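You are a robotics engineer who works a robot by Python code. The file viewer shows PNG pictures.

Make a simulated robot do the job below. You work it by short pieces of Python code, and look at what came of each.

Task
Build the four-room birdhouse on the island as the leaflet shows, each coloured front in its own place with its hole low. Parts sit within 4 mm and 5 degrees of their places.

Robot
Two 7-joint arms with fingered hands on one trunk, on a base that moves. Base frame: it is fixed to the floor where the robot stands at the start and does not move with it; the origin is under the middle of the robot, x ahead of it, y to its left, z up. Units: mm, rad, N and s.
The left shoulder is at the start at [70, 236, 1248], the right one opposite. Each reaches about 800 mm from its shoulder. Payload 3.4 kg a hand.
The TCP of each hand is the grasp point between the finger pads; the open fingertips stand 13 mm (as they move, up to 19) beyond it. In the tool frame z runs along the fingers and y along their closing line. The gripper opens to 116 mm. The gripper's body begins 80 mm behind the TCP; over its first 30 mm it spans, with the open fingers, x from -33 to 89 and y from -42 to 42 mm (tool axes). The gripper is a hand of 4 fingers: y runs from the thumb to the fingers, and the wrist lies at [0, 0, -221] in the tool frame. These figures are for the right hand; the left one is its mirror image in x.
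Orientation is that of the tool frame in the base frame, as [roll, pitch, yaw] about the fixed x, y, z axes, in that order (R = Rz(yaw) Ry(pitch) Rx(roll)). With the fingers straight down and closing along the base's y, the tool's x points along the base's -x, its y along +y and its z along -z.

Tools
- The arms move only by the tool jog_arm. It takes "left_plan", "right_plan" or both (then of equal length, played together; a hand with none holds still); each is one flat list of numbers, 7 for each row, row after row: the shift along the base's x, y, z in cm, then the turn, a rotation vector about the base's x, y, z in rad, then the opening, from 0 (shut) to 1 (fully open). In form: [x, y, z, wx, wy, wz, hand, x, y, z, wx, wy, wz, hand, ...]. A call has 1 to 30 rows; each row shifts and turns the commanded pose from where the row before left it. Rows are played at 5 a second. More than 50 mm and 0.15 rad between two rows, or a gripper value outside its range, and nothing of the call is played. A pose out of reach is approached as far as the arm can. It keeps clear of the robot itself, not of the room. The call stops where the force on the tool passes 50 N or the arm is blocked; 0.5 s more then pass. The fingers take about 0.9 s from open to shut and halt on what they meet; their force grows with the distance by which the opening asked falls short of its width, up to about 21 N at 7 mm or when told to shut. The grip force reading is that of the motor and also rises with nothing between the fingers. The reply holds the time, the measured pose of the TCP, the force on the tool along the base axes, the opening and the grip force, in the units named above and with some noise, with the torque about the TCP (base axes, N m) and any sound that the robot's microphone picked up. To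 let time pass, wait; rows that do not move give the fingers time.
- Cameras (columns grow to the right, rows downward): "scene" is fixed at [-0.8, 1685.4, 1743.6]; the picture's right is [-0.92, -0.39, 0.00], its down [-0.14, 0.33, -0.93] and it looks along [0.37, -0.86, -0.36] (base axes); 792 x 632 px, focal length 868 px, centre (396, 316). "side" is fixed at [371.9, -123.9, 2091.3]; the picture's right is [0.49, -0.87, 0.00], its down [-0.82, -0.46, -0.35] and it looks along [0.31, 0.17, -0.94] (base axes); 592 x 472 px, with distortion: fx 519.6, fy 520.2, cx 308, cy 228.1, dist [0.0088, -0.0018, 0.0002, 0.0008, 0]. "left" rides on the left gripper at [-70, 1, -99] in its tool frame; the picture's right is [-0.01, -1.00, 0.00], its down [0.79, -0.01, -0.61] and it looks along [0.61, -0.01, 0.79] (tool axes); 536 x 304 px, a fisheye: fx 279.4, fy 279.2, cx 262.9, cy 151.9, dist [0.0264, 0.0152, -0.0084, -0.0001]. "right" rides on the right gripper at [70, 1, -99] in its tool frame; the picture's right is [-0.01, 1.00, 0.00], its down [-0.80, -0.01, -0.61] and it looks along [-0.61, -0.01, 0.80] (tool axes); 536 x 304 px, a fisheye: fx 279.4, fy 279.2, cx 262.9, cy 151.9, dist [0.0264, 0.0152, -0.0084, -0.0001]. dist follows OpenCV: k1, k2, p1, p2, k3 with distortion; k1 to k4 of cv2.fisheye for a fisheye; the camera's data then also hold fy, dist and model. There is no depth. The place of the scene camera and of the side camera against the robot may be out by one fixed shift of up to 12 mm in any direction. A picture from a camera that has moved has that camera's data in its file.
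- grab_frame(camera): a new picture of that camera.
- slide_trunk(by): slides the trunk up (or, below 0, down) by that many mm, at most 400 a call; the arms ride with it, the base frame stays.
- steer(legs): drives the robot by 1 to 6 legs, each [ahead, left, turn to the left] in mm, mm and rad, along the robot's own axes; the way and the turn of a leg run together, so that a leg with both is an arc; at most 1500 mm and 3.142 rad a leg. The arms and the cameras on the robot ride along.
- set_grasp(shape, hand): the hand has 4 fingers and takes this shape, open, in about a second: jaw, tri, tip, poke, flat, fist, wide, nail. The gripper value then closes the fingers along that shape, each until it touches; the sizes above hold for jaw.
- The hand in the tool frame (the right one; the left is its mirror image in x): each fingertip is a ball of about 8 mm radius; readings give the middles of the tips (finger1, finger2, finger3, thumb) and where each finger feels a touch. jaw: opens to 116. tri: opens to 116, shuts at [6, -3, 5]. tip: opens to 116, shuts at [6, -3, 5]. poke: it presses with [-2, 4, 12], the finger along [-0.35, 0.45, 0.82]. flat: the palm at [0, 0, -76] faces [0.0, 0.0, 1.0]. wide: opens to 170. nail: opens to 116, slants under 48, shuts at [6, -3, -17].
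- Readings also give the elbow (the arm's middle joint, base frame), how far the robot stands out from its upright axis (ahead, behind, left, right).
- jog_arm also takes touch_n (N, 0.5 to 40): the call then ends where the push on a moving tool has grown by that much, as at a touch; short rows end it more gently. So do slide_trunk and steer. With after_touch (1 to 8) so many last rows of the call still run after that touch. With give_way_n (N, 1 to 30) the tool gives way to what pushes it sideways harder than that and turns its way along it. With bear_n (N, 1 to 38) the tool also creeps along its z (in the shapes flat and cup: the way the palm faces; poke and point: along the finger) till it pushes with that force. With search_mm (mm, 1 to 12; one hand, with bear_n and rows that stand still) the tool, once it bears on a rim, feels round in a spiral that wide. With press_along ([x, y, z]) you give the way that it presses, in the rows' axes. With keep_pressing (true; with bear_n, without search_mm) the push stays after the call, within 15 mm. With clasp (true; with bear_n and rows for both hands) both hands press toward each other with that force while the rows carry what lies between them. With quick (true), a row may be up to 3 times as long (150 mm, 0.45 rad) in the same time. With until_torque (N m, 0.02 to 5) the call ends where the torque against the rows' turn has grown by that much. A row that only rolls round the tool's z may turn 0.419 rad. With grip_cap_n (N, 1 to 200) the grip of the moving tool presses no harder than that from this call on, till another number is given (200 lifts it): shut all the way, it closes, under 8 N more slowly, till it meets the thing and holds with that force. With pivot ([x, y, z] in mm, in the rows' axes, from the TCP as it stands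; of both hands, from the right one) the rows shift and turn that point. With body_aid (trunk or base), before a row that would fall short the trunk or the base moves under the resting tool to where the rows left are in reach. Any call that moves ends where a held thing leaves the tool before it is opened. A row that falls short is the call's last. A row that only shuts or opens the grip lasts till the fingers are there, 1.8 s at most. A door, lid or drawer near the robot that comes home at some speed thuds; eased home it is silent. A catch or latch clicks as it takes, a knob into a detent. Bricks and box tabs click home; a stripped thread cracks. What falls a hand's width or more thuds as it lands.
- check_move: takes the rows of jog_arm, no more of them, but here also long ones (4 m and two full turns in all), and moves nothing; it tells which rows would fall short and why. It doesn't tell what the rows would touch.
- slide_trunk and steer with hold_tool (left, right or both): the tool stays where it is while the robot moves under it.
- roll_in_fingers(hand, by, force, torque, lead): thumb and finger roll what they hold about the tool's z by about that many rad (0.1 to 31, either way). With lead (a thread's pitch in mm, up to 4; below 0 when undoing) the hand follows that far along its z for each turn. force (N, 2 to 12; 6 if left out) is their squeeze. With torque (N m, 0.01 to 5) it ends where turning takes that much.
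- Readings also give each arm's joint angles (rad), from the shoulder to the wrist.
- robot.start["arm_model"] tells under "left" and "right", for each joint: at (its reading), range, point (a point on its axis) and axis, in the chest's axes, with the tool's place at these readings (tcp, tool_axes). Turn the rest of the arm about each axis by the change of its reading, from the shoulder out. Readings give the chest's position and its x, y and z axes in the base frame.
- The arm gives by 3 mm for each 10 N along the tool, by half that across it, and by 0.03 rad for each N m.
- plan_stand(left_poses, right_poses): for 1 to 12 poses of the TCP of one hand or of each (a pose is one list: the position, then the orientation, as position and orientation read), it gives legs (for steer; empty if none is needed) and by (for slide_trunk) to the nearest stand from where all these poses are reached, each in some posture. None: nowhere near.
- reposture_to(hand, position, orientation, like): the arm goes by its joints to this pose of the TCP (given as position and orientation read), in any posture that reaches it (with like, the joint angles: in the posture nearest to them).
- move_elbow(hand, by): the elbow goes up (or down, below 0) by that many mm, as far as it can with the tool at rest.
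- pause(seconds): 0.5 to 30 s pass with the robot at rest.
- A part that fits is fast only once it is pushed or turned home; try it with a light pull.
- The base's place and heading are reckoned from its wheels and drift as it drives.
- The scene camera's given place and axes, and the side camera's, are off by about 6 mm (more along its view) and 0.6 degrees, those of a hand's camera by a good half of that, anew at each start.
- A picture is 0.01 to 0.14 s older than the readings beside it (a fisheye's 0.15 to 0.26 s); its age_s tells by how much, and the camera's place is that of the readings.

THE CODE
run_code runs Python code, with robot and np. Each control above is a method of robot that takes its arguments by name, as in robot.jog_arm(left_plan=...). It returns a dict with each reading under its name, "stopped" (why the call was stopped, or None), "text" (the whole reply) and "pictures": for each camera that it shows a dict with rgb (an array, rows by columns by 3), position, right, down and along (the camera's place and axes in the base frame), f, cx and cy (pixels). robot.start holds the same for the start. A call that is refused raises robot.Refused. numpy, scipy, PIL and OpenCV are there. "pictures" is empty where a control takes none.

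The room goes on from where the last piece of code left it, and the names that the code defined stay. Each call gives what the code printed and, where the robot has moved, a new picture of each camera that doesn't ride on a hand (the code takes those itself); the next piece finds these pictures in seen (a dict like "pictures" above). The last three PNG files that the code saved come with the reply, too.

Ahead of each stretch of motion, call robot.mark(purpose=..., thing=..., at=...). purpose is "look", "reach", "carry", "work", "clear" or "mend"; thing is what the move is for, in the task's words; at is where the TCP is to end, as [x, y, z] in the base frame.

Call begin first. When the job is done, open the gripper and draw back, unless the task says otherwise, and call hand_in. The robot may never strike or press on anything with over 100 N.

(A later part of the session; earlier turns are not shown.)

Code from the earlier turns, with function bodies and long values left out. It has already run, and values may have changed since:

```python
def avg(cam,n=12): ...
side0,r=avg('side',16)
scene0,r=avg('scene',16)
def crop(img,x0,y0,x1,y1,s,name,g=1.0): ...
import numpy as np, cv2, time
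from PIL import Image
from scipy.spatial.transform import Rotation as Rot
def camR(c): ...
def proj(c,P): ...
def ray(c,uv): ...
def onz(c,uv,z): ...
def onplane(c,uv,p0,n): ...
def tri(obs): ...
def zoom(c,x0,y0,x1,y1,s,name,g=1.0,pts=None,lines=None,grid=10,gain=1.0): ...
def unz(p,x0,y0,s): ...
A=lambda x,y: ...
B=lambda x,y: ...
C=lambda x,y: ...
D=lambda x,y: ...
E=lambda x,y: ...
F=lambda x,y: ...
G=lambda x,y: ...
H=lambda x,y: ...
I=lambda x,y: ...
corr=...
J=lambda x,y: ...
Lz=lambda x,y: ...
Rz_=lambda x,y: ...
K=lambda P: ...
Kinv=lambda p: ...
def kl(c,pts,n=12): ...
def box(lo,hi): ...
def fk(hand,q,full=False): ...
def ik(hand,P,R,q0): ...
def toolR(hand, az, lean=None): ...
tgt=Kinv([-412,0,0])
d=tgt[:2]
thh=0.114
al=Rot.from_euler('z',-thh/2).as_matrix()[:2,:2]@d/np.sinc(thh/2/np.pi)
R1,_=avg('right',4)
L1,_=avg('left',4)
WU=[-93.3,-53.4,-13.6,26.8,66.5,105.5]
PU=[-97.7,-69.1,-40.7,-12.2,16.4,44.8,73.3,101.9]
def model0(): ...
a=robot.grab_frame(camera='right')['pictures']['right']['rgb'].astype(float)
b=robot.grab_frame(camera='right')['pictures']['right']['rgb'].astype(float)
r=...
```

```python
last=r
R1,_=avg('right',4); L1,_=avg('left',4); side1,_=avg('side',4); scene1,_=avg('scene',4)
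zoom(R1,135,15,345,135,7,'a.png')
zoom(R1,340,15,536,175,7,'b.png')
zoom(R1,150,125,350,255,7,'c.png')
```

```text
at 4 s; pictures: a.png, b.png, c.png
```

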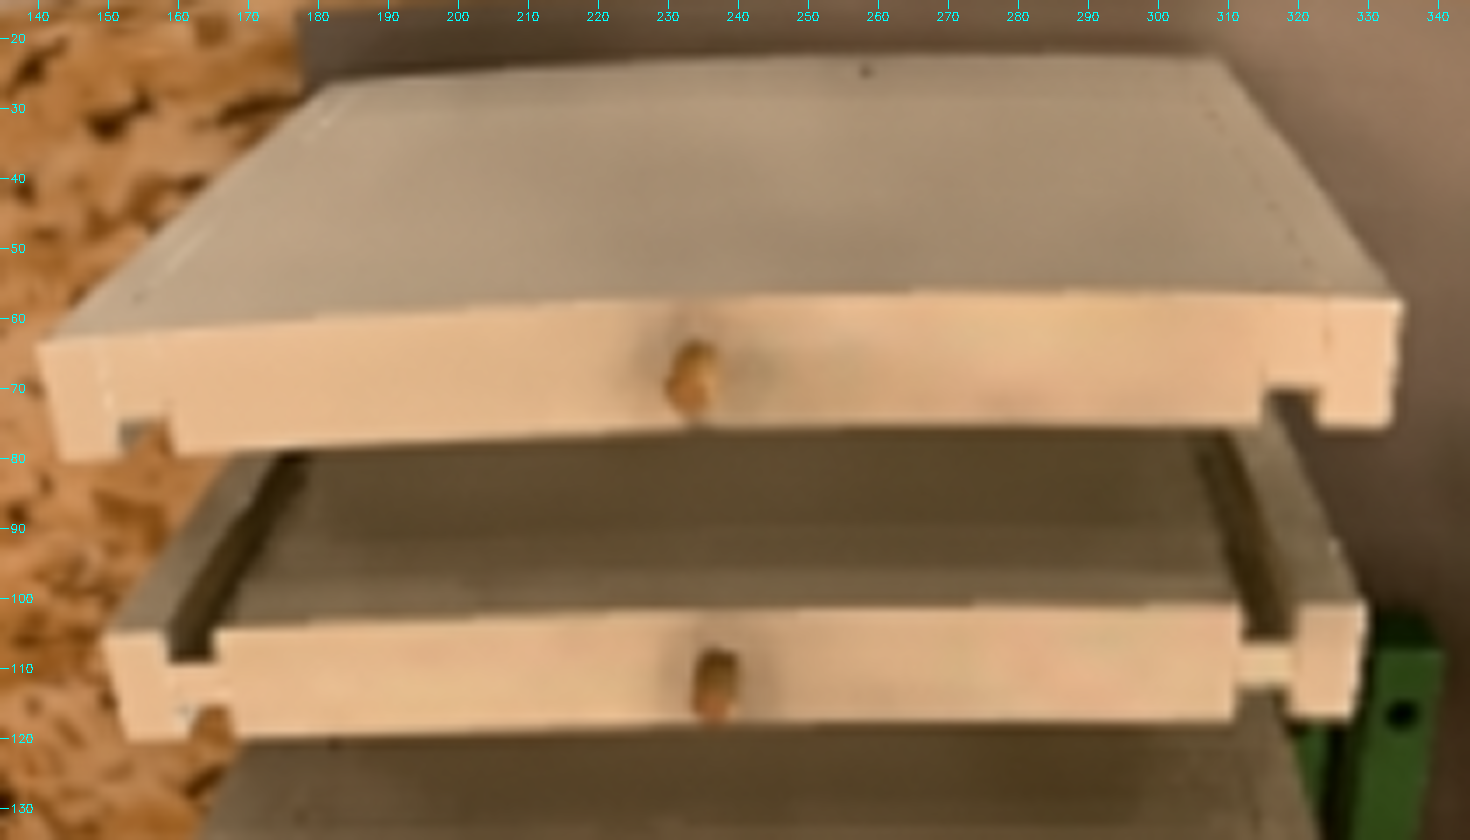

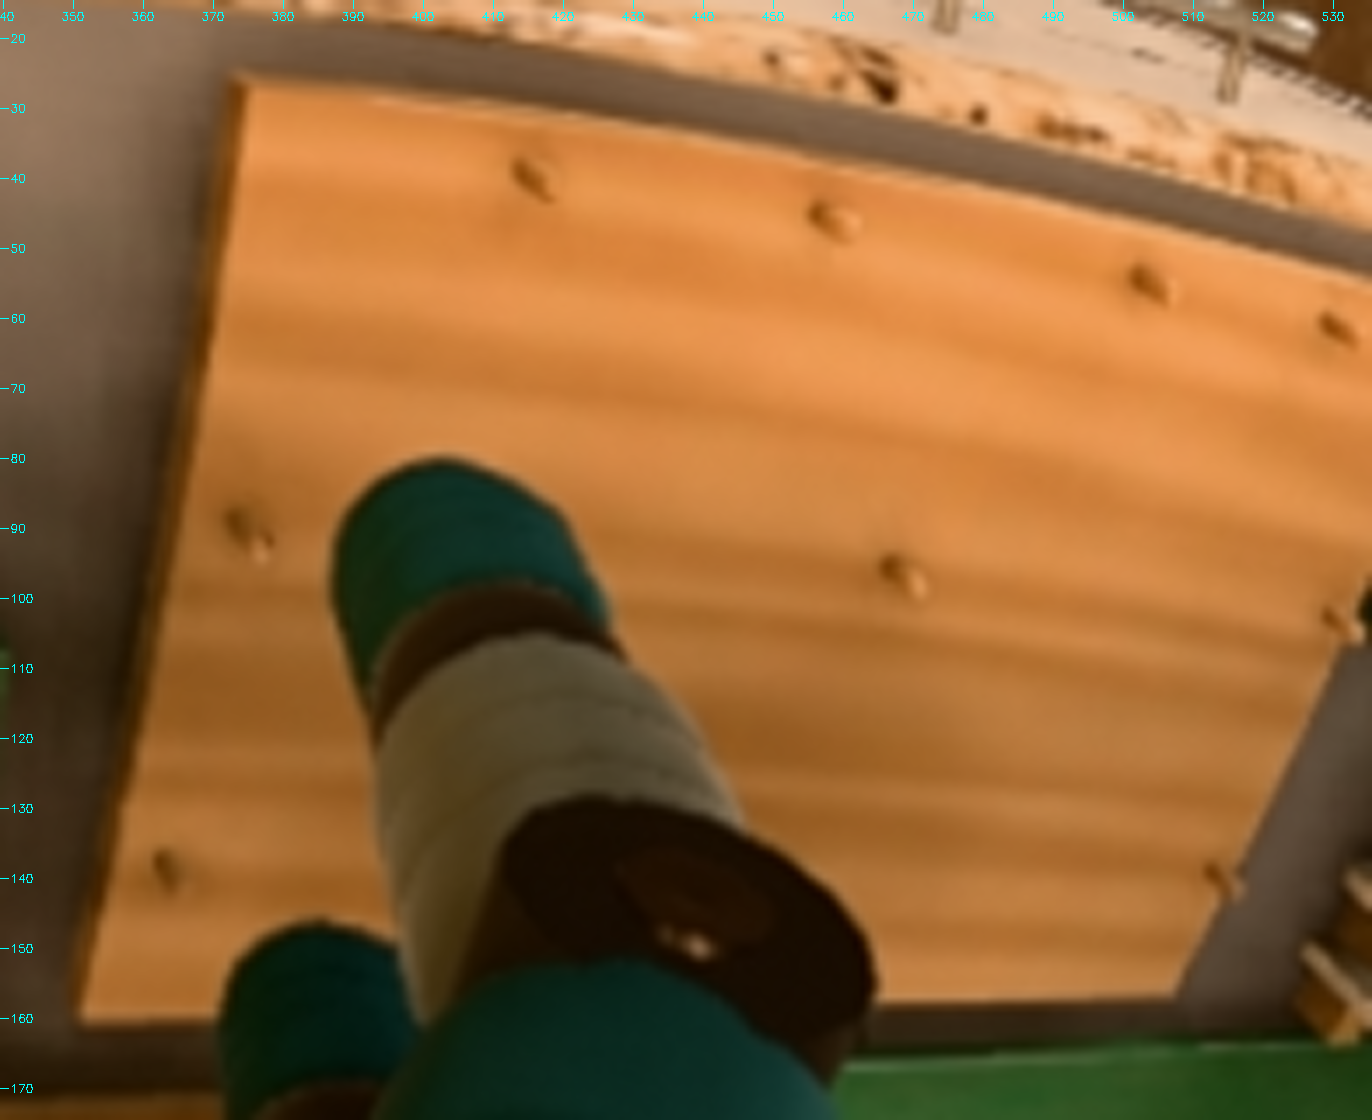

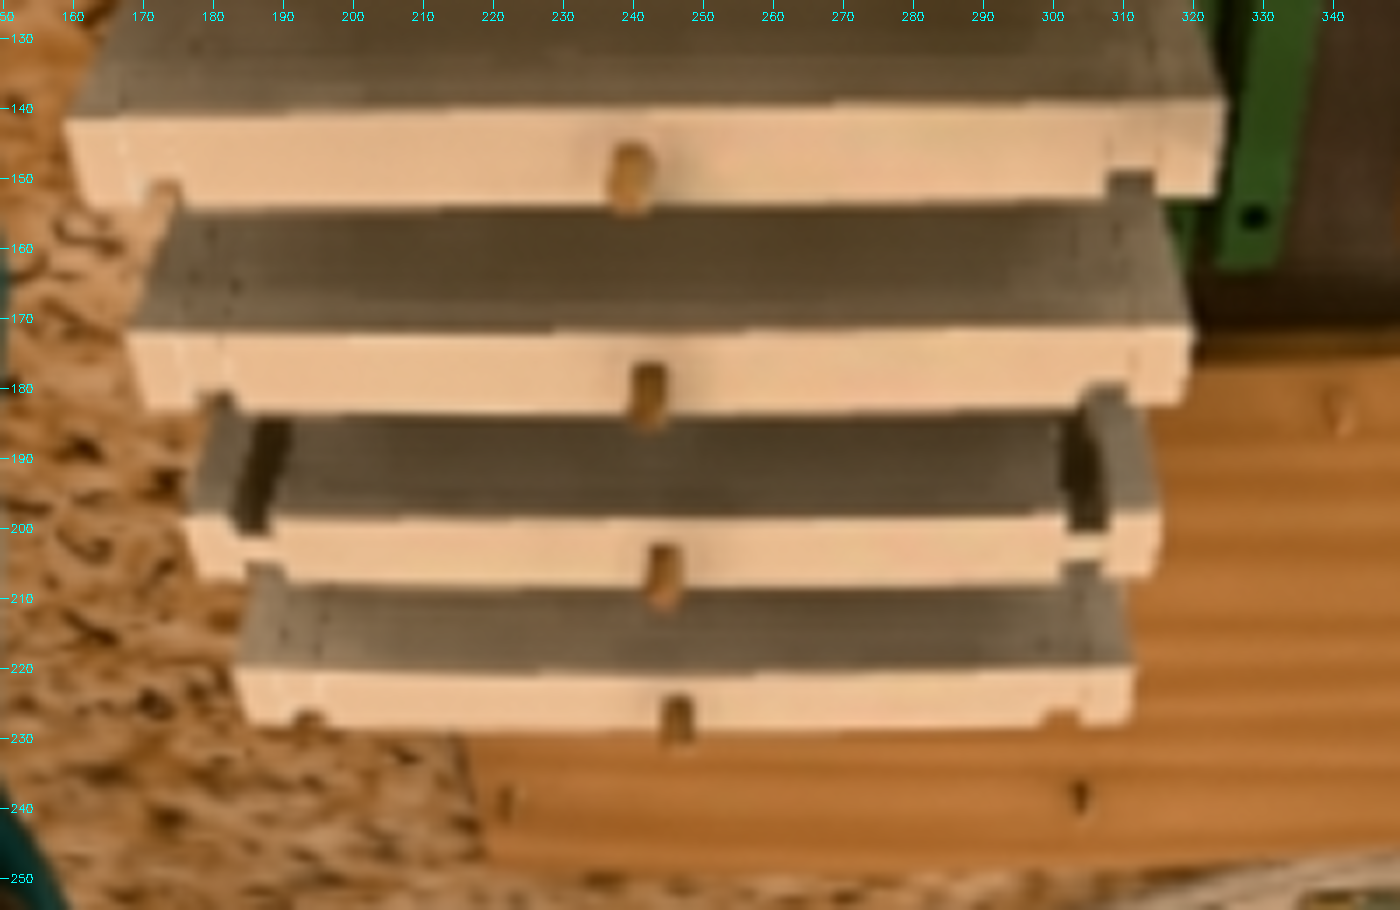

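```python
src3=r'''
from scipy.ndimage import map_coordinates
from scipy.sparse import lil_matrix
import copy, pickle
def eul(o): return Rot.from_euler('xyz',o).as_matrix()
def snap(cam,r=None,n=3):
    q,_=avg(cam,n); q['name']=cam; q['st']={k:v for k,v in (r or last).items() if k not in('pictures','text')}
    return q
def corr_cam(c,PAR):
    d=PAR['cam_'+c['name']].copy()
    if 'id' in c and ('pic_'+c['id']) in PAR: d=d+PAR['pic_'+c['id']]
    R=camR(c); q={k:v for k,v in c.items()}
    Rn=Rot.from_rotvec(d[:3]*1e-3).as_matrix().T@R
    q['right'],q['down'],q['along']=Rn; q['position']=np.array(c['position'])+d[3:6]@R
    if ('f_'+c['name']) in PAR:
        s=1+PAR['f_'+c['name']][0]*1e-3; q['f']=c['f']*s; q['fy']=c.get('fy',c['f'])*s
    return q
def kitT(PAR):
    k=PAR['kit']; return Rot.from_euler('z',k[3]*1e-3).as_matrix(),np.array([k[0],k[1],k[2]])
# part: dict(dim=param name, pose=param name [u,v,ztop,yaw_mrad,tilt_x,tilt_y], yaw0)
def partT(p,PAR):
    Rk_,tk=kitT(PAR); a=PAR[p['pose']]
    R=Rot.from_rotvec([a[4]*1e-3,a[5]*1e-3,0]).as_matrix()@Rot.from_euler('z',p.get('yaw0',0)+a[3]*1e-3).as_matrix()
    return Rk_@R,Rk_@a[:3]+tk
def partP(p,PAR,s):
    # s: x,y in -1..1, z 0 (top) .. -1 (bottom)
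    R,t=partT(p,PAR); d=PAR[p['dim']]
    return (np.atleast_2d(s)*np.array([d[0]/2,d[1]/2,d[2]]))@R.T+t
def occl_box(o,P,p,PAR,shrink=0.3):
    R,t=partT(p,PAR); d=PAR[p['dim']]
    lo=np.array([-d[0]/2,-d[1]/2,-d[2]])+shrink; hi=np.array([d[0]/2,d[1]/2,0])-shrink
    a=(o-t)@R; b=(P-t)@R-a
    with np.errstate(divide='ignore',invalid='ignore'):
        t1=(lo-a)/b; t2=(hi-a)/b
    tn=np.nanmax(np.minimum(t1,t2),1); tf=np.nanmin(np.maximum(t1,t2),1)
    return (tn<tf)&(tn<1)&(tf>0)
def capsules(c):
    st=c['st']; C=[]
    for h in ('left','right'):
        p=np.array(st[h+'_position']); R=eul(st[h+'_orientation']); W=lambda x:R@np.array(x,float)+p
        for t in st[h+'_fingertips']:
            t=np.array(t); b=np.array([np.sign(t[0])*19,np.sign(t[1])*28,-80]); m=(t+b)/2; m[1]=np.sign(t[1])*max(abs(m[1])+8,33)
            C+=[(W(t),W(m),12),(W(m),W(b),15)]
        sx=1 if h=='right' else -1
        if c['name']!=h:
            C+=[(W([0,0,-100]),W([0,0,-221]),58),(W([0,0,-221]),np.array(st[h+'_elbow']),62),(W([0,0,-120]),W([sx*80,0,-110]),22)]
            cp=np.array(st['chest position']); ca=np.array(st['chest axes'])
            C+=[(np.array(st[h+'_elbow']),cp+np.array([69,-sx*236,0])@ca,70)]
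        else: C+=[(W([18,-40,-90]),W([18,40,-90]),18)]
    return C
def occl_caps(o,P,C):
    out=np.zeros(len(P),bool); D=P-o; L=np.linalg.norm(D,axis=1); D=D/L[:,None]
    for a,b,rad in C:
        n=max(2,int(np.linalg.norm(b-a)/rad*2)+1)
        for t in np.linspace(0,1,n):
            x=a+(b-a)*t-o; s=D@x; out|=(s>0)&(s<L+rad*0.3)&(x@x-s*s<rad*rad)
    return out
EDG=[((-1,s,0),(1,s,0)) for s in(-1,1)]+[((s,-1,0),(s,1,0)) for s in(-1,1)]+[((a,b,0),(a,b,-1)) for a in(-1,1) for b in(-1,1)]+[((-1,s,-1),(1,s,-1)) for s in(-1,1)]+[((s,-1,-1),(s,1,-1)) for s in(-1,1)]
def measure(c,PAR,rng=2.5,step=3.0,only=None,minc=10):
    cc=corr_cam(c,PAR); o=cc['position']; img=c['flt']; Hh,Ww=img.shape[:2]; out=[]
    caps=capsules(c) if 'st' in c else []
    for name,p in c['parts'].items():
        if only is not None and name not in only: continue
        if p.get('nofit'): continue
        for ei in p.get('edges',range(12)):
            a,b=map(np.array,EDG[ei]); A_=partP(p,PAR,[a,b]); ends=proj(cc,A_); Lp=np.linalg.norm(ends[1]-ends[0])
            if Lp<5 or Lp>1500: continue
            n=int(min(Lp/step,40))+1; m=min(0.45,2.5/Lp); ts=np.linspace(m,1-m,n)
            s=a+(b-a)*ts[:,None]
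            if p.get('kind')=='wall' and ei in(0,1,8,9): s=s[np.abs(np.abs(s[:,0])*80-68)>5.5]
            if len(s)==0: continue
            P=partP(p,PAR,s); uv=proj(cc,P); tg=proj(cc,partP(p,PAR,s+(b-a)*1e-3))-uv; tg/=np.linalg.norm(tg,axis=1)[:,None]; nr=np.stack([-tg[:,1],tg[:,0]],1)
            ok=(uv[:,0]>4)&(uv[:,0]<Ww-5)&(uv[:,1]>4)&(uv[:,1]<Hh-5)&((P-o)@cc['along']>10)
            if not ok.any(): continue
            dist=np.linalg.norm(P-o,axis=1)
            for sg in (0,-1.8,1.8):
                Pq=o+ray(cc,uv+nr*sg)*(dist[:,None]-(0 if sg==0 else 2))
                for n2,p2 in c['parts'].items():
                    if sg!=0 and n2==name: continue
                    if sg!=0: Pq2=o+(Pq-o)*(1-6/dist[:,None])
                    ok&=~occl_box(o,Pq if sg==0 else Pq2,p2,PAR)
            if caps: ok&=~occl_caps(o,P,caps)
            # reject where a parallel edge of the same part lies closer than ~2 px
            for ej in range(12):
                if ej==ei: continue
                a2,b2=map(np.array,EDG[ej])
                if np.allclose(b2-a2,b-a):
                    s2=s+(a2-a); P2=partP(p,PAR,s2); dd=np.abs(((proj(cc,P2)-uv)*nr).sum(1)); vis=~occl_box(o,P2,p,PAR)
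                    ok&=~(vis&(dd<2.2))
            if not ok.any(): continue
            s,uv,nr,tg=s[ok],uv[ok],nr[ok],tg[ok]
            ks=np.arange(-rng-1,rng+1.01,0.25); prof=0
            for w in(-1,0,1):
                X=uv[:,None,:]+nr[:,None,:]*ks[None,:,None]+tg[:,None,:]*w
                prof=prof+np.stack([map_coordinates(c['spl'][ch],[X[...,1],X[...,0]],order=3,prefilter=False,mode='nearest') for ch in range(3)],-1)/3
            g=np.linalg.norm(prof[:,4:]-prof[:,:-4],axis=2); kk=ks[2:-2]
            j=np.argmax(g*np.exp(-0.5*(kk/(rng*1.0))**2),1)
            for i in range(len(s)):
                jj=j[i]
                while 0<jj<len(kk)-1 and (g[i,jj+1]>g[i,jj] or g[i,jj-1]>g[i,jj]): jj+=1 if g[i,jj+1]>g[i,jj-1] else -1
                if jj<=0 or jj>=len(kk)-1 or g[i,jj]<minc or abs(kk[jj])>rng: continue
                y0,y1,y2=g[i,jj-1:jj+2]; off=kk[jj]+0.25*0.5*(y0-y2)/(y0-2*y1+y2-1e-9)
                out.append((name,ei,s[i],uv[i]+nr[i]*off,nr[i],min(1,g[i,jj]/40)))
    M={}
    for name in set(x[0] for x in out):
        e=[x for x in out if x[0]==name]; ei=np.array([x[1] for x in e]); cnt=np.bincount(ei,minlength=12)[ei]
        M[name]=dict(s=np.array([x[2] for x in e]),m=np.array([x[3] for x in e]),n=np.array([x[4] for x in e]),w=np.array([x[5] for x in e])/np.sqrt(np.maximum(1,cnt/3.)),ei=ei)
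    c['M']=M; return M
def prep(c,id_,parts):
    from scipy.ndimage import spline_filter
    c['id']=id_; c['parts']=copy.deepcopy(parts); c['spl']=[spline_filter(c['flt'][...,ch].astype(np.float64),3) for ch in range(3)]
    c.setdefault('pts',[]); c['M']={}
    return c
def pic_res(c,PAR,sig=0.25):
    cc=corr_cam(c,PAR); out=[np.zeros(0)]
    for name,M in c['M'].items():
        out.append(((proj(cc,partP(c['parts'][name],PAR,M['s']))-M['m'])*M['n']).sum(1)*M['w']/sig)
    for name,s,uv,sg in c['pts']:
        out.append((proj(cc,partP(c['parts'][name],PAR,s))[0]-uv)/sg)
    for f in c.get('extra',[]): out.append(f(cc,PAR))
    return np.concatenate(out)
def pic_deps(c):
    d={'kit','cam_'+c['name'],'pic_'+c['id'],'f_'+c['name']}|set(c.get('xdeps',[]))
    for name in set(list(c['M'])+[x[0] for x in c['pts']]): d|={c['parts'][name]['pose'],c['parts'][name]['dim']}
    return d
def solve(pics,PAR,PRI,free=None,extra=None,it=4,verbose=True):
    # PRI: name -> (mean, sigma); sigma 0 = fixed
    used=set().union(*[pic_deps(c) for c in pics])|set(getattr(extra,'deps',[]))
    idx=[(k,i) for k in PRI if k in used and (free is None or k in free) for i in range(len(PAR[k])) if PRI[k][1][i]>0]
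    for _ in range(it):
        Hs=np.zeros((len(idx),len(idx))); gs=np.zeros(len(idx)); rr=[]
        blocks=[(lambda P,c=c:pic_res(c,P),pic_deps(c),True) for c in pics]+([(extra,set(extra.deps),False)] if extra else [])
        for fn,dp,rob in blocks:
            r0=fn(PAR); rr.append(r0)
            if len(r0)==0: continue
            w=1/(1+(r0/1.5)**2) if (rob and not (getattr(solve,'plain',0))) else np.ones(len(r0))
            js=[j for j,(k,i) in enumerate(idx) if k in dp]; Jm=np.zeros((len(r0),len(js)))
            for a,j in enumerate(js):
                k,i=idx[j]; PAR[k][i]+=0.01; Jm[:,a]=(fn(PAR)-r0)/0.01; PAR[k][i]-=0.01
            Hs[np.ix_(js,js)]+=Jm.T@(Jm*w[:,None]); gs[js]+=Jm.T@(w*r0)
        for j,(k,i) in enumerate(idx):
            Hs[j,j]+=1/PRI[k][1][i]**2; gs[j]+=(PAR[k][i]-PRI[k][0][i])/PRI[k][1][i]**2
        dx=-np.linalg.solve(Hs,gs)
        for j,(k,i) in enumerate(idx): PAR[k][i]+=dx[j]
        if np.abs(dx).max()<0.01: break
    sd=np.sqrt(np.diag(np.linalg.inv(Hs))); SD={}
    for j,(k,i) in enumerate(idx): SD.setdefault(k,np.zeros(len(PAR[k])))[i]=sd[j]
    if verbose: print('res',[(c['id'],len(r),round(float(np.median(np.abs(r))),2) if len(r) else 0) for c,r in zip(pics,rr)])
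    return SD
def setp(k,mean,sig):
    PAR[k]=np.array(mean,float); PRI[k]=(np.array(mean,float),np.array(sig,float))
def outline(c,PAR,only=None):
    cc=corr_cam(c,PAR); Ls=[]
    for name,p in c['parts'].items():
        if (only is not None and name not in only) or p.get('nofit'): continue
        for ei in range(12):
            a,b=map(np.array,EDG[ei]); s=a+(b-a)*np.linspace(0,1,25)[:,None]; P=partP(p,PAR,s)
            ok=((P-cc['position'])@cc['along']>5)
            for p2 in c['parts'].values(): ok&=~occl_box(cc['position'],P,p2,PAR)
            uv=proj(cc,P)
            for i in range(24):
                if ok[i] and ok[i+1]: Ls.append(uv[i:i+2])
    return Ls
def show(c,name,win=None,s=None,only=None,meas=False,g=1.0,extra=None):
    Hh,Ww=c['flt'].shape[:2]; win=win or (0,0,Ww,Hh); s=s or min(1450/(win[2]-win[0]),1200/(win[3]-win[1]))
    pts=np.vstack([M['m'] for M in c['M'].values()]) if meas and c['M'] else None
    return zoom(c,*win,s,name,lines=outline(c,PAR,only)+(extra or []),pts=pts,grid=50 if win[2]-win[0]>300 else 10,g=g)
'''
open('lib3.py','w').write(src3); exec(src3)
PAR={};PRI={}
setp('kit',[641+2,154-18,0,114],[50,50,0,30])
setp('cam_side',[0]*6,[10,10,10,15,15,15]); setp('cam_scene',[0]*6,[10,10,10,15,15,15])
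setp('cam_right',[0]*6,[5,5,5,2.5,2.5,3]); setp('cam_left',[0]*6,[5,5,5,2.5,2.5,3])
setp('d_board',[210,350,8],[2,2,2]); setp('d_wall',[160,16,139],[0.3,1,3]); setp('d_panel',[152,6,138],[3,1,3]); setp('d_perch',[100,14,16],[3,2,2])
parts={}
setp('base',[0,0,947,0,0,0],[0,0,20,0,0,0]); parts['base']=dict(pose='base',dim='d_board')
setp('floor',[238,-235,953,0,0,0],[10,10,20,20,0,0]); parts['floor']=dict(pose='floor',dim='d_board')
for i in range(6):
    setp(f'w{i}',[WU[5-i],-335,1067,0,0,0],[5,5,20,20,0,0]); parts[f'w{i}']=dict(pose=f'w{i}',dim='d_wall',yaw0=np.pi/2,kind='wall')
for i in range(8):
    setp(f'p{i}',[PU[7-i],334,1067,0,0,0],[5,5,20,20,10,10]); parts[f'p{i}']=dict(pose=f'p{i}',dim='d_panel',yaw0=np.pi/2,edges=range(8))
for i,(u,v) in zip((1,2,3,4),[(-57,212),(210,-39.6),(60.7,-211.6),(63.3,-232)]):
    setp(f'c{i}',[u,v,945,0,0,0],[5,5,20,30,0,0]); parts[f'c{i}']=dict(pose=f'c{i}',dim='d_perch')
setp('d_chim',[40,40,30],[2,2,0]); setp('chim',[230,210,1024,0,0,0],[10,10,20,30,0,0]); parts['chim']=dict(pose='chim',dim='d_chim',edges=range(8))
setp('d_roofb',[190,370,12],[0,0,0]); setp('roofb',[230,210,943,0,0,0],[0]*6); parts['roofb']=dict(pose='roofb',dim='d_roofb',nofit=True)
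setp('d_roofc',[60,370,40],[0,0,0]); setp('roofc',[230,210,985,0,0,0],[0]*6); parts['roofc']=dict(pose='roofc',dim='d_roofc',nofit=True)
side0['name']='side';scene0['name']='scene';R1['name']='right';R1['st']=last;L1['name']='left';L1['st']=last
prep(side0,'side0',parts);prep(scene0,'scene0',parts);prep(R1,'R1',parts);prep(L1,'L1',parts)
cm={'baseBR':('base',(1,-1,0)),'baseFR':('base',(-1,-1,0)),'baseFL':('base',(-1,1,0)),'flBL':('floor',(1,1,0)),'flFL':('floor',(-1,1,0)),'flBR':('floor',(1,-1,0)),'chim':('chim',(0,0,0)),'w5Lbot':('w5',(1,1,-1)),'w5Rbot':('w5',(-1,1,-1))}
for i in range(6): cm[f'w{i}L']=(f'w{i}',(1,1,0)); cm[f'w{i}R']=(f'w{i}',(-1,1,0))
for i in range(8): cm[f'p{i}L']=(f'p{i}',(.99,0,0)); cm[f'p{i}R']=(f'p{i}',(-.99,0,0))
side0['pts']=[(n,s,np.array(corr[k][0]),0.6) for k,(n,s) in cm.items()]; scene0['pts']=[(n,s,np.array(corr[k][1]),0.6) for k,(n,s) in cm.items()]
a=lambda x,y:np.array(unz((x,y),135,15,7)); b=lambda x,y:np.array(unz((x,y),340,15,7)); c=lambda x,y:np.array(unz((x,y),150,125,7))
R1['pts']=[('w5',(-1,1,0),a(38,345),.6),('w5',(1,1,0),a(1402,299),.6),('w5',(1,1,-1),a(1222,60),.6),('w5',(-1,1,-1),a(330,85),.6),('w4',(-1,1,0),a(103,634),.6),('w4',(1,1,0),a(1366,601),.6),
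('w3',(-1,1,0),c(66,119),.6),('w3',(1,1,0),c(1226,98),.6),('w2',(-1,1,0),c(125,332),.6),('w2',(1,1,0),c(1195,323),.6),('w0',(-1,1,0),c(236,665),.6),('w0',(1,1,0),c(1135,663),.6),
('base',(-1,-1,0),b(247,86),.6),('base',(1,-1,0),b(80,1025),.6),('base',(1,1,0),b(1175,997),.6)]
solve.plain=1; SD=solve([side0,scene0,R1],PAR,PRI); solve.plain=0
for k in PAR: print(k,PAR[k])
show(R1,'a.png'); show(side0,'b.png',(50,70,490,380)); show(scene0,'c.png',(150,260,510,520))
```

```text
res [('side0', 74, 0.35), ('scene0', 74, 0.27), ('R1', 30, 0.28)]
kit [641.149 137.27    0.    117.36 ]
cam_side [-0.119  4.288 -4.541 11.445  4.976 -4.432]
cam_scene [ 3.721 -0.305 -3.693  2.579  1.814 10.054]
cam_right [-1.462 -1.155  1.231  0.609  0.329 -0.541]
cam_left [0. 0. 0. 0. 0. 0.]
d_board [209.941 351.302   8.   ]
d_wall [159.838  15.995 139.042]
d_panel [152.703   6.    138.   ]
d_perch [100.  14.  16.]
base [  0.      0.    945.756   0.      0.      0.   ]
floor [ 238.867 -236.071  951.989    2.418    0.       0.   ]
w0 [ 106.09  -335.802 1066.78     0.421    0.       0.   ]
w1 [  66.954 -335.487 1067.298    4.127    0.       0.   ]
w2 [  26.75  -335.913 1066.774   -1.043    0.       0.   ]
w3 [ -13.659 -335.896 1067.213    3.532    0.       0.   ]
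w4 [ -53.752 -336.051 1067.09     2.612    0.       0.   ]
w5 [ -93.616 -335.914 1067.662   -0.173    0.       0.   ]
p0 [ 102.493  334.634 1064.035    5.66     2.335    0.012]
p1 [  73.653  335.126 1064.079    4.849    2.619    0.011]
p2 [  45.148  335.072 1064.112    3.624    1.359    0.004]
p3 [  16.55   335.245 1064.222    3.472    3.262    0.01 ]
p4 [ -12.198  335.429 1064.268    1.889    0.804    0.001]
p5 [ -40.804  335.557 1064.109    1.308   -0.429   -0.   ]
p6 [ -69.199  335.603 1064.017    4.971   -0.603   -0.003]
p7 [ -97.906  335.928 1064.251    2.693    1.104    0.003]
c1 [-57. 212. 945.   0.   0.   0.]
c2 [210.  -39.6 945.    0.    0.    0. ]
c3 [  60.7 -211.6  945.     0.     0.     0. ]
c4 [  63.3 -232.   945.     0.     0.     0. ]
d_chim [40. 40. 30.]
chim [ 230.89   211.524 1021.584    0.       0.       0.   ]
d_roofb [190. 370.  12.]
roofb [230. 210. 943.   0.   0.   0.]
d_roofc [ 60. 370.  40.]
roofc [230. 210. 985.   0.   0.   0.]
at 4 s; pictures: a.png, b.png, c.png
```

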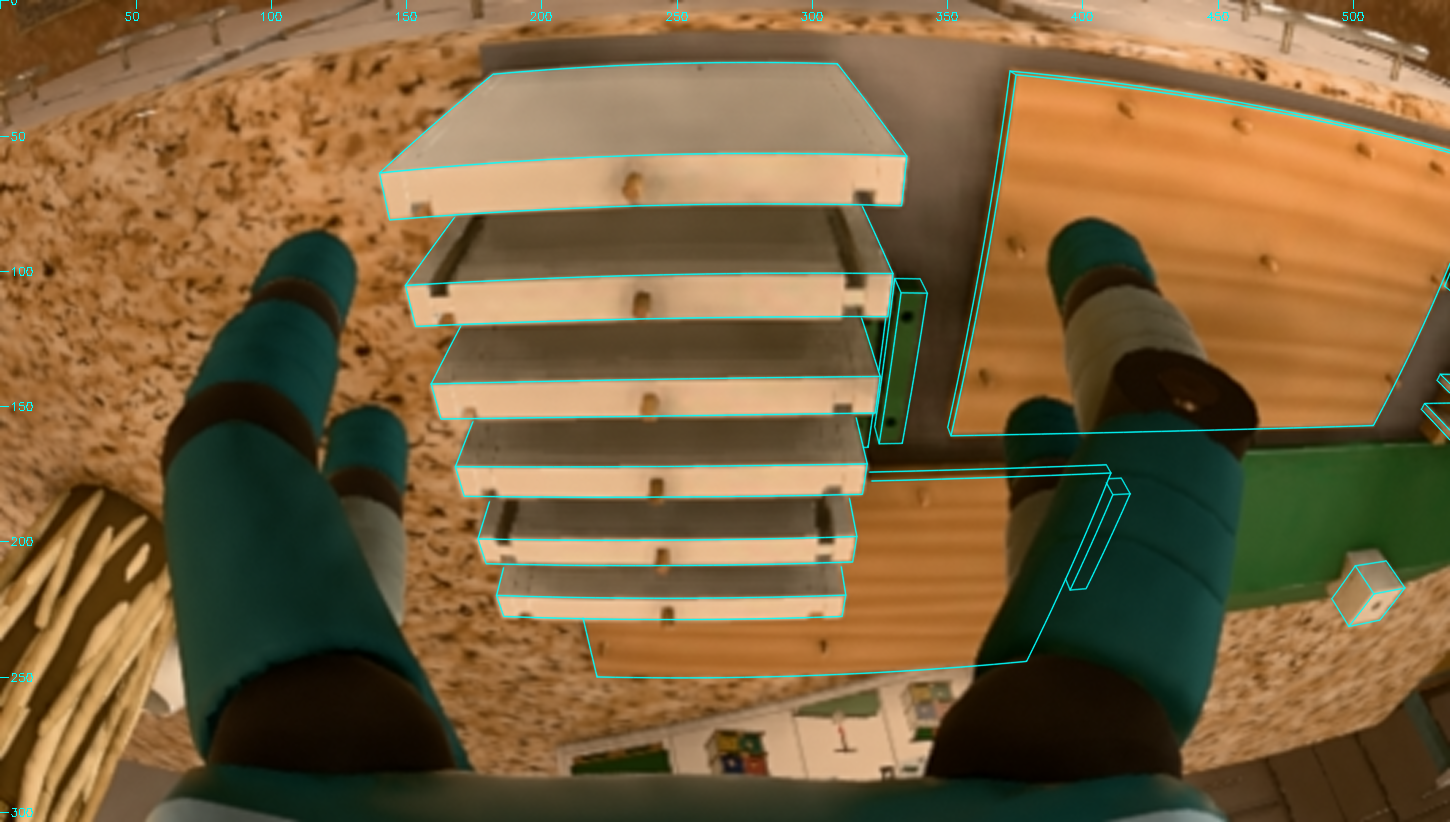

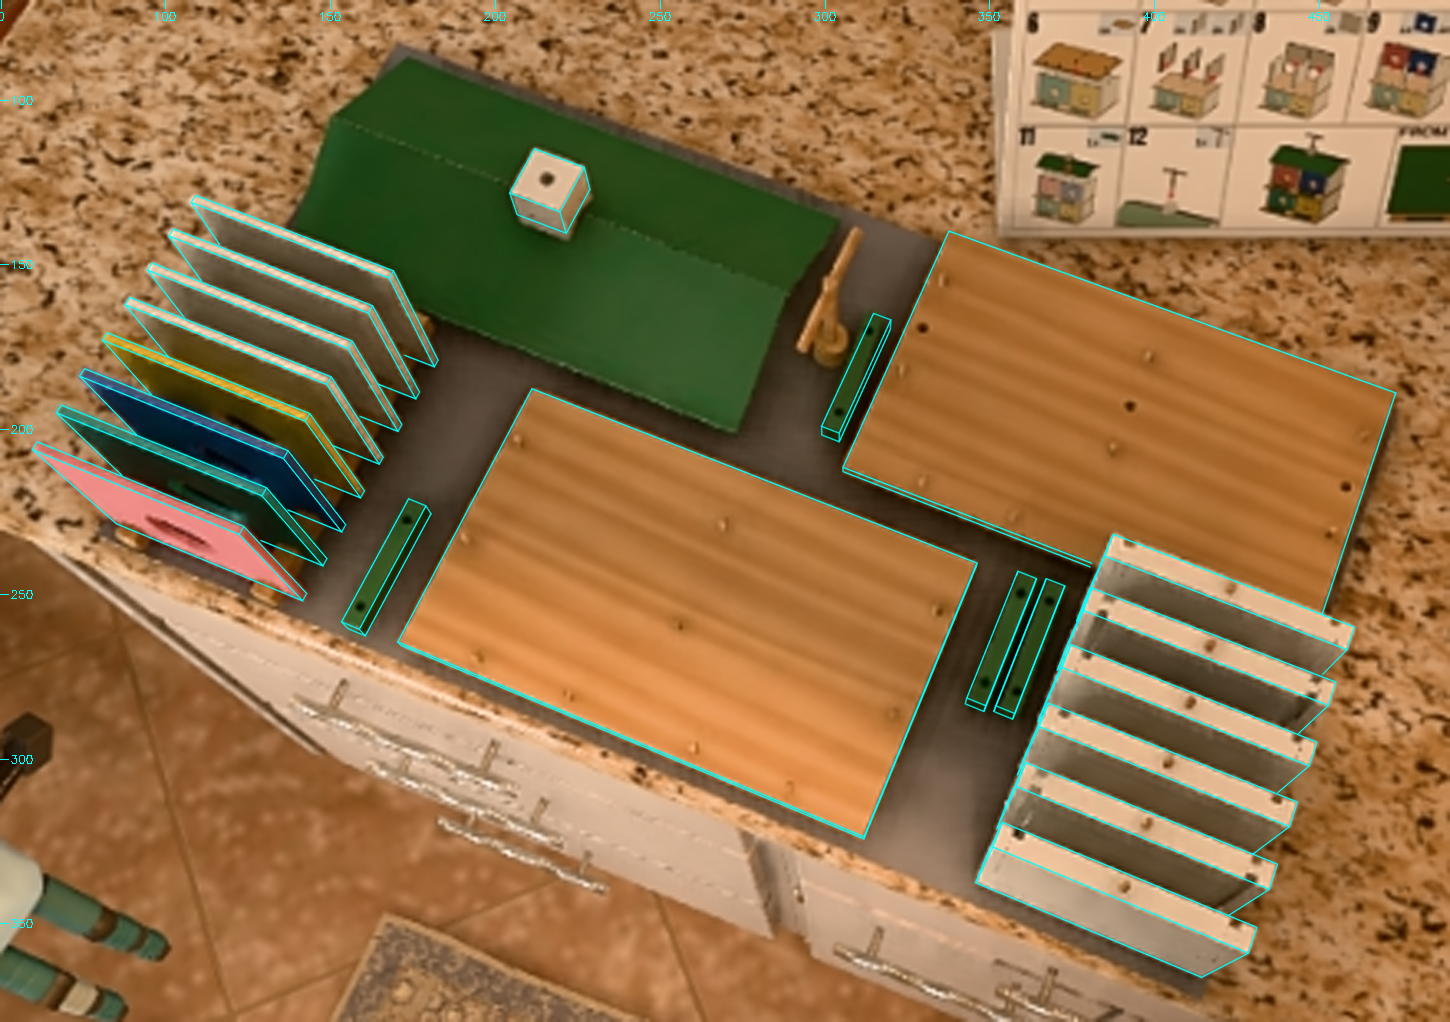

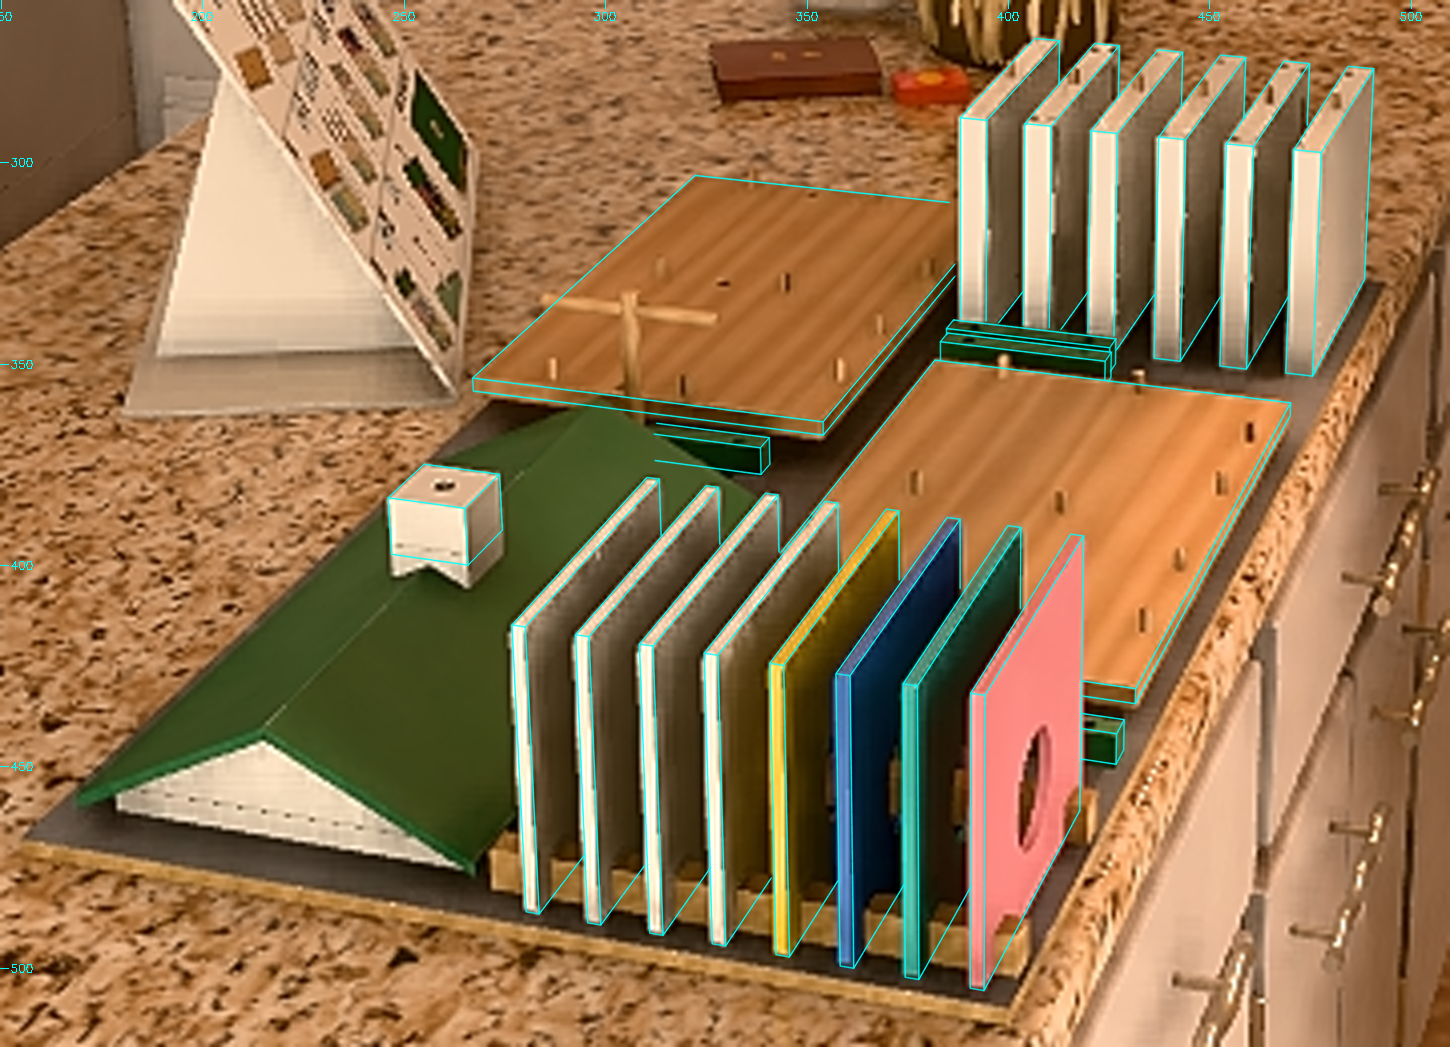

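```python
setp('mat',[927.5],[20])
def extra(P):
    r=[]
    for i in range(6): r.append((P[f'w{i}'][2]-P['d_wall'][2]-P['mat'][0])/0.05)
    for i in range(8): r.append((P[f'p{i}'][2]-P['d_panel'][2]-P['mat'][0])/0.1)
    for i in range(1,5): r.append((P[f'c{i}'][2]-P['d_perch'][2]-P['mat'][0])/0.05)
    return np.array(r)
extra.deps=['mat','d_wall','d_panel','d_perch']+[f'w{i}' for i in range(6)]+[f'p{i}' for i in range(8)]+[f'c{i}' for i in range(1,5)]
PRI['d_wall']=(np.array([160,16,140.]),np.array([0.3,1,3]))
for c in (side0,scene0,R1): c['pts']=[(n,s,uv,1.5) for n,s,uv,_ in c['pts']]
t=time.time()
for rng in (2.0,1.5,1.2):
    for c in (side0,scene0,R1): measure(c,PAR,rng)
    SD=solve([side0,scene0,R1],PAR,PRI,extra=extra)
print(time.time()-t)
for k in SD: print(k,PAR[k].round(2),SD[k].round(2))
def tipcirc(c,hand,rad=8):
    st=c['st']; p=np.array(st[hand+'_position']); R=eul(st[hand+'_orientation']); cc=corr_cam(c,PAR); Ls=[]
    for t in st[hand+'_fingertips']:
        X=R@np.array(t)+p; d=X-cc['position']; L=np.linalg.norm(d); d/=L; e1=np.cross(d,[0.3,0.5,0.8]); e1/=np.linalg.norm(e1); e2=np.cross(d,e1)
        a=np.linspace(0,2*np.pi,30); Ls.append(proj(cc,X+rad*L/np.sqrt(L*L-rad*rad)*(np.cos(a)[:,None]*e1+np.sin(a)[:,None]*e2)))
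    return Ls
show(R1,'a.png',meas=True,extra=tipcirc(R1,'right'))
zoom(L1,70,60,470,200,3.6,'b.png',lines=tipcirc(L1,'left'),grid=50)
scene1['name']='scene';scene1['st']=last;side1['name']='side';side1['st']=last
a=zoom(scene1,390,330,480,410,8,None,lines=tipcirc(scene1,'left')); b=zoom(scene1,440,180,530,260,8,None,lines=tipcirc(scene1,'right'))
c=zoom(side1,30,190,120,270,8,None,lines=tipcirc(side1,'left')); d=zoom(side1,320,270,410,350,8,None,lines=tipcirc(side1,'right'))
Image.fromarray(np.vstack([np.hstack([a,b]),np.hstack([c,d])])).save('c.png')
```

```text
res [('side0', 1192, 0.14), ('scene0', 1460, 0.19), ('R1', 828, 0.23)]
res [('side0', 1247, 0.14), ('scene0', 1500, 0.19), ('R1', 877, 0.21)]
res [('side0', 1233, 0.13), ('scene0', 1497, 0.19), ('R1', 885, 0.2)]
97.8513069152832
kit [640.8  136.56   0.   116.37] [2.8  2.56 0.   3.78]
cam_side [-5.08  2.33 -4.27 13.9  -0.27 -1.81] [1.38 2.07 3.4  3.11 2.89 2.83]
cam_scene [ 3.01  0.37 -4.89  1.7  -0.07 15.64] [0.62 3.39 1.45 7.22 2.63 4.32]
cam_right [-3.16  0.23  1.79  0.76  0.02 -0.54] [0.75 2.27 2.89 2.43 2.33 2.58]
d_board [209.74 350.22  11.21] [0.47 0.64 0.26]
d_wall [159.99  16.26 139.99] [0.25 0.08 0.33]
d_panel [154.87   6.13 136.94] [0.41 0.08 0.43]
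d_perch [100.13  13.95  17.34] [0.43 0.3  0.23]
base [  0.     0.   947.28   0.     0.     0.  ] [0.   0.   2.35 0.   0.   0.  ]
floor [ 237.71 -234.8   953.25    1.15    0.      0.  ] [0.67 0.56 2.37 2.35 0.   0.  ]
w0 [ 106.91 -334.97 1067.84   -0.02    0.      0.  ] [0.56 0.6  2.32 2.57 0.   0.  ]
w1 [  67.11 -334.76 1067.84    1.37    0.      0.  ] [0.54 0.59 2.32 2.5  0.   0.  ]
w2 [  27.17 -334.92 1067.82    0.12    0.      0.  ] [0.53 0.59 2.32 2.32 0.   0.  ]
w3 [ -12.84 -334.95 1067.84    0.99    0.      0.  ] [0.53 0.58 2.32 2.09 0.   0.  ]
w4 [ -52.71 -335.01 1067.85    2.57    0.      0.  ] [0.53 0.59 2.32 1.93 0.   0.  ]
w5 [ -92.68 -334.89 1067.84    0.05    0.      0.  ] [0.54 0.6  2.32 1.7  0.   0.  ]
p0 [ 101.57  335.42 1064.78    3.47    2.76    1.95] [0.45 0.75 2.34 2.67 5.32 2.67]
p1 [  73.14  334.79 1064.78    0.74    0.61   -0.06] [0.43 0.7  2.34 2.45 5.4  3.61]
p2 [  44.62  334.66 1064.79   -2.     -1.37    1.31] [0.41 0.71 2.34 2.39 5.29 3.12]
p3 [  16.18  335.02 1064.79    0.9    -0.29    0.62] [0.41 0.75 2.34 2.56 5.23 2.81]
p4 [ -12.34  334.68 1064.78   -1.35   -0.37   -0.82] [0.4  0.75 2.34 2.33 5.29 2.73]
p5 [ -40.85  334.67 1064.79   -1.5    -1.99   -1.11] [0.4  0.79 2.34 2.24 5.69 2.9 ]
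p6 [ -69.26  335.05 1064.78   -0.6    -0.92   -0.09] [0.41 0.81 2.34 2.15 5.67 2.76]
p7 [ -97.39  334.5  1064.8    -0.      1.4     4.31] [0.43 0.88 2.34 2.09 5.76 2.47]
c1 [-55.01 211.94 945.18  -0.23   0.     0.  ] [1.41 0.52 2.35 9.01 0.   0.  ]
c2 [209.73 -37.7  945.18  43.51   0.     0.  ] [ 0.66  0.52  2.35 13.9   0.    0.  ]
c3 [  60.96 -212.12  945.18    5.97    0.      0.  ] [0.46 0.44 2.35 7.16 0.   0.  ]
c4 [  62.86 -233.81  945.18   15.47    0.      0.  ] [0.62 0.53 2.35 8.81 0.   0.  ]
d_chim [39.74 40.19 30.  ] [0.26 0.32 0.  ]
chim [ 230.26  211.11 1021.96   12.67    0.      0.  ] [0.5  0.52 2.35 7.78 0.   0.  ]
mat [927.84] [2.36]
at 4 s; pictures: a.png, b.png, c.png
```

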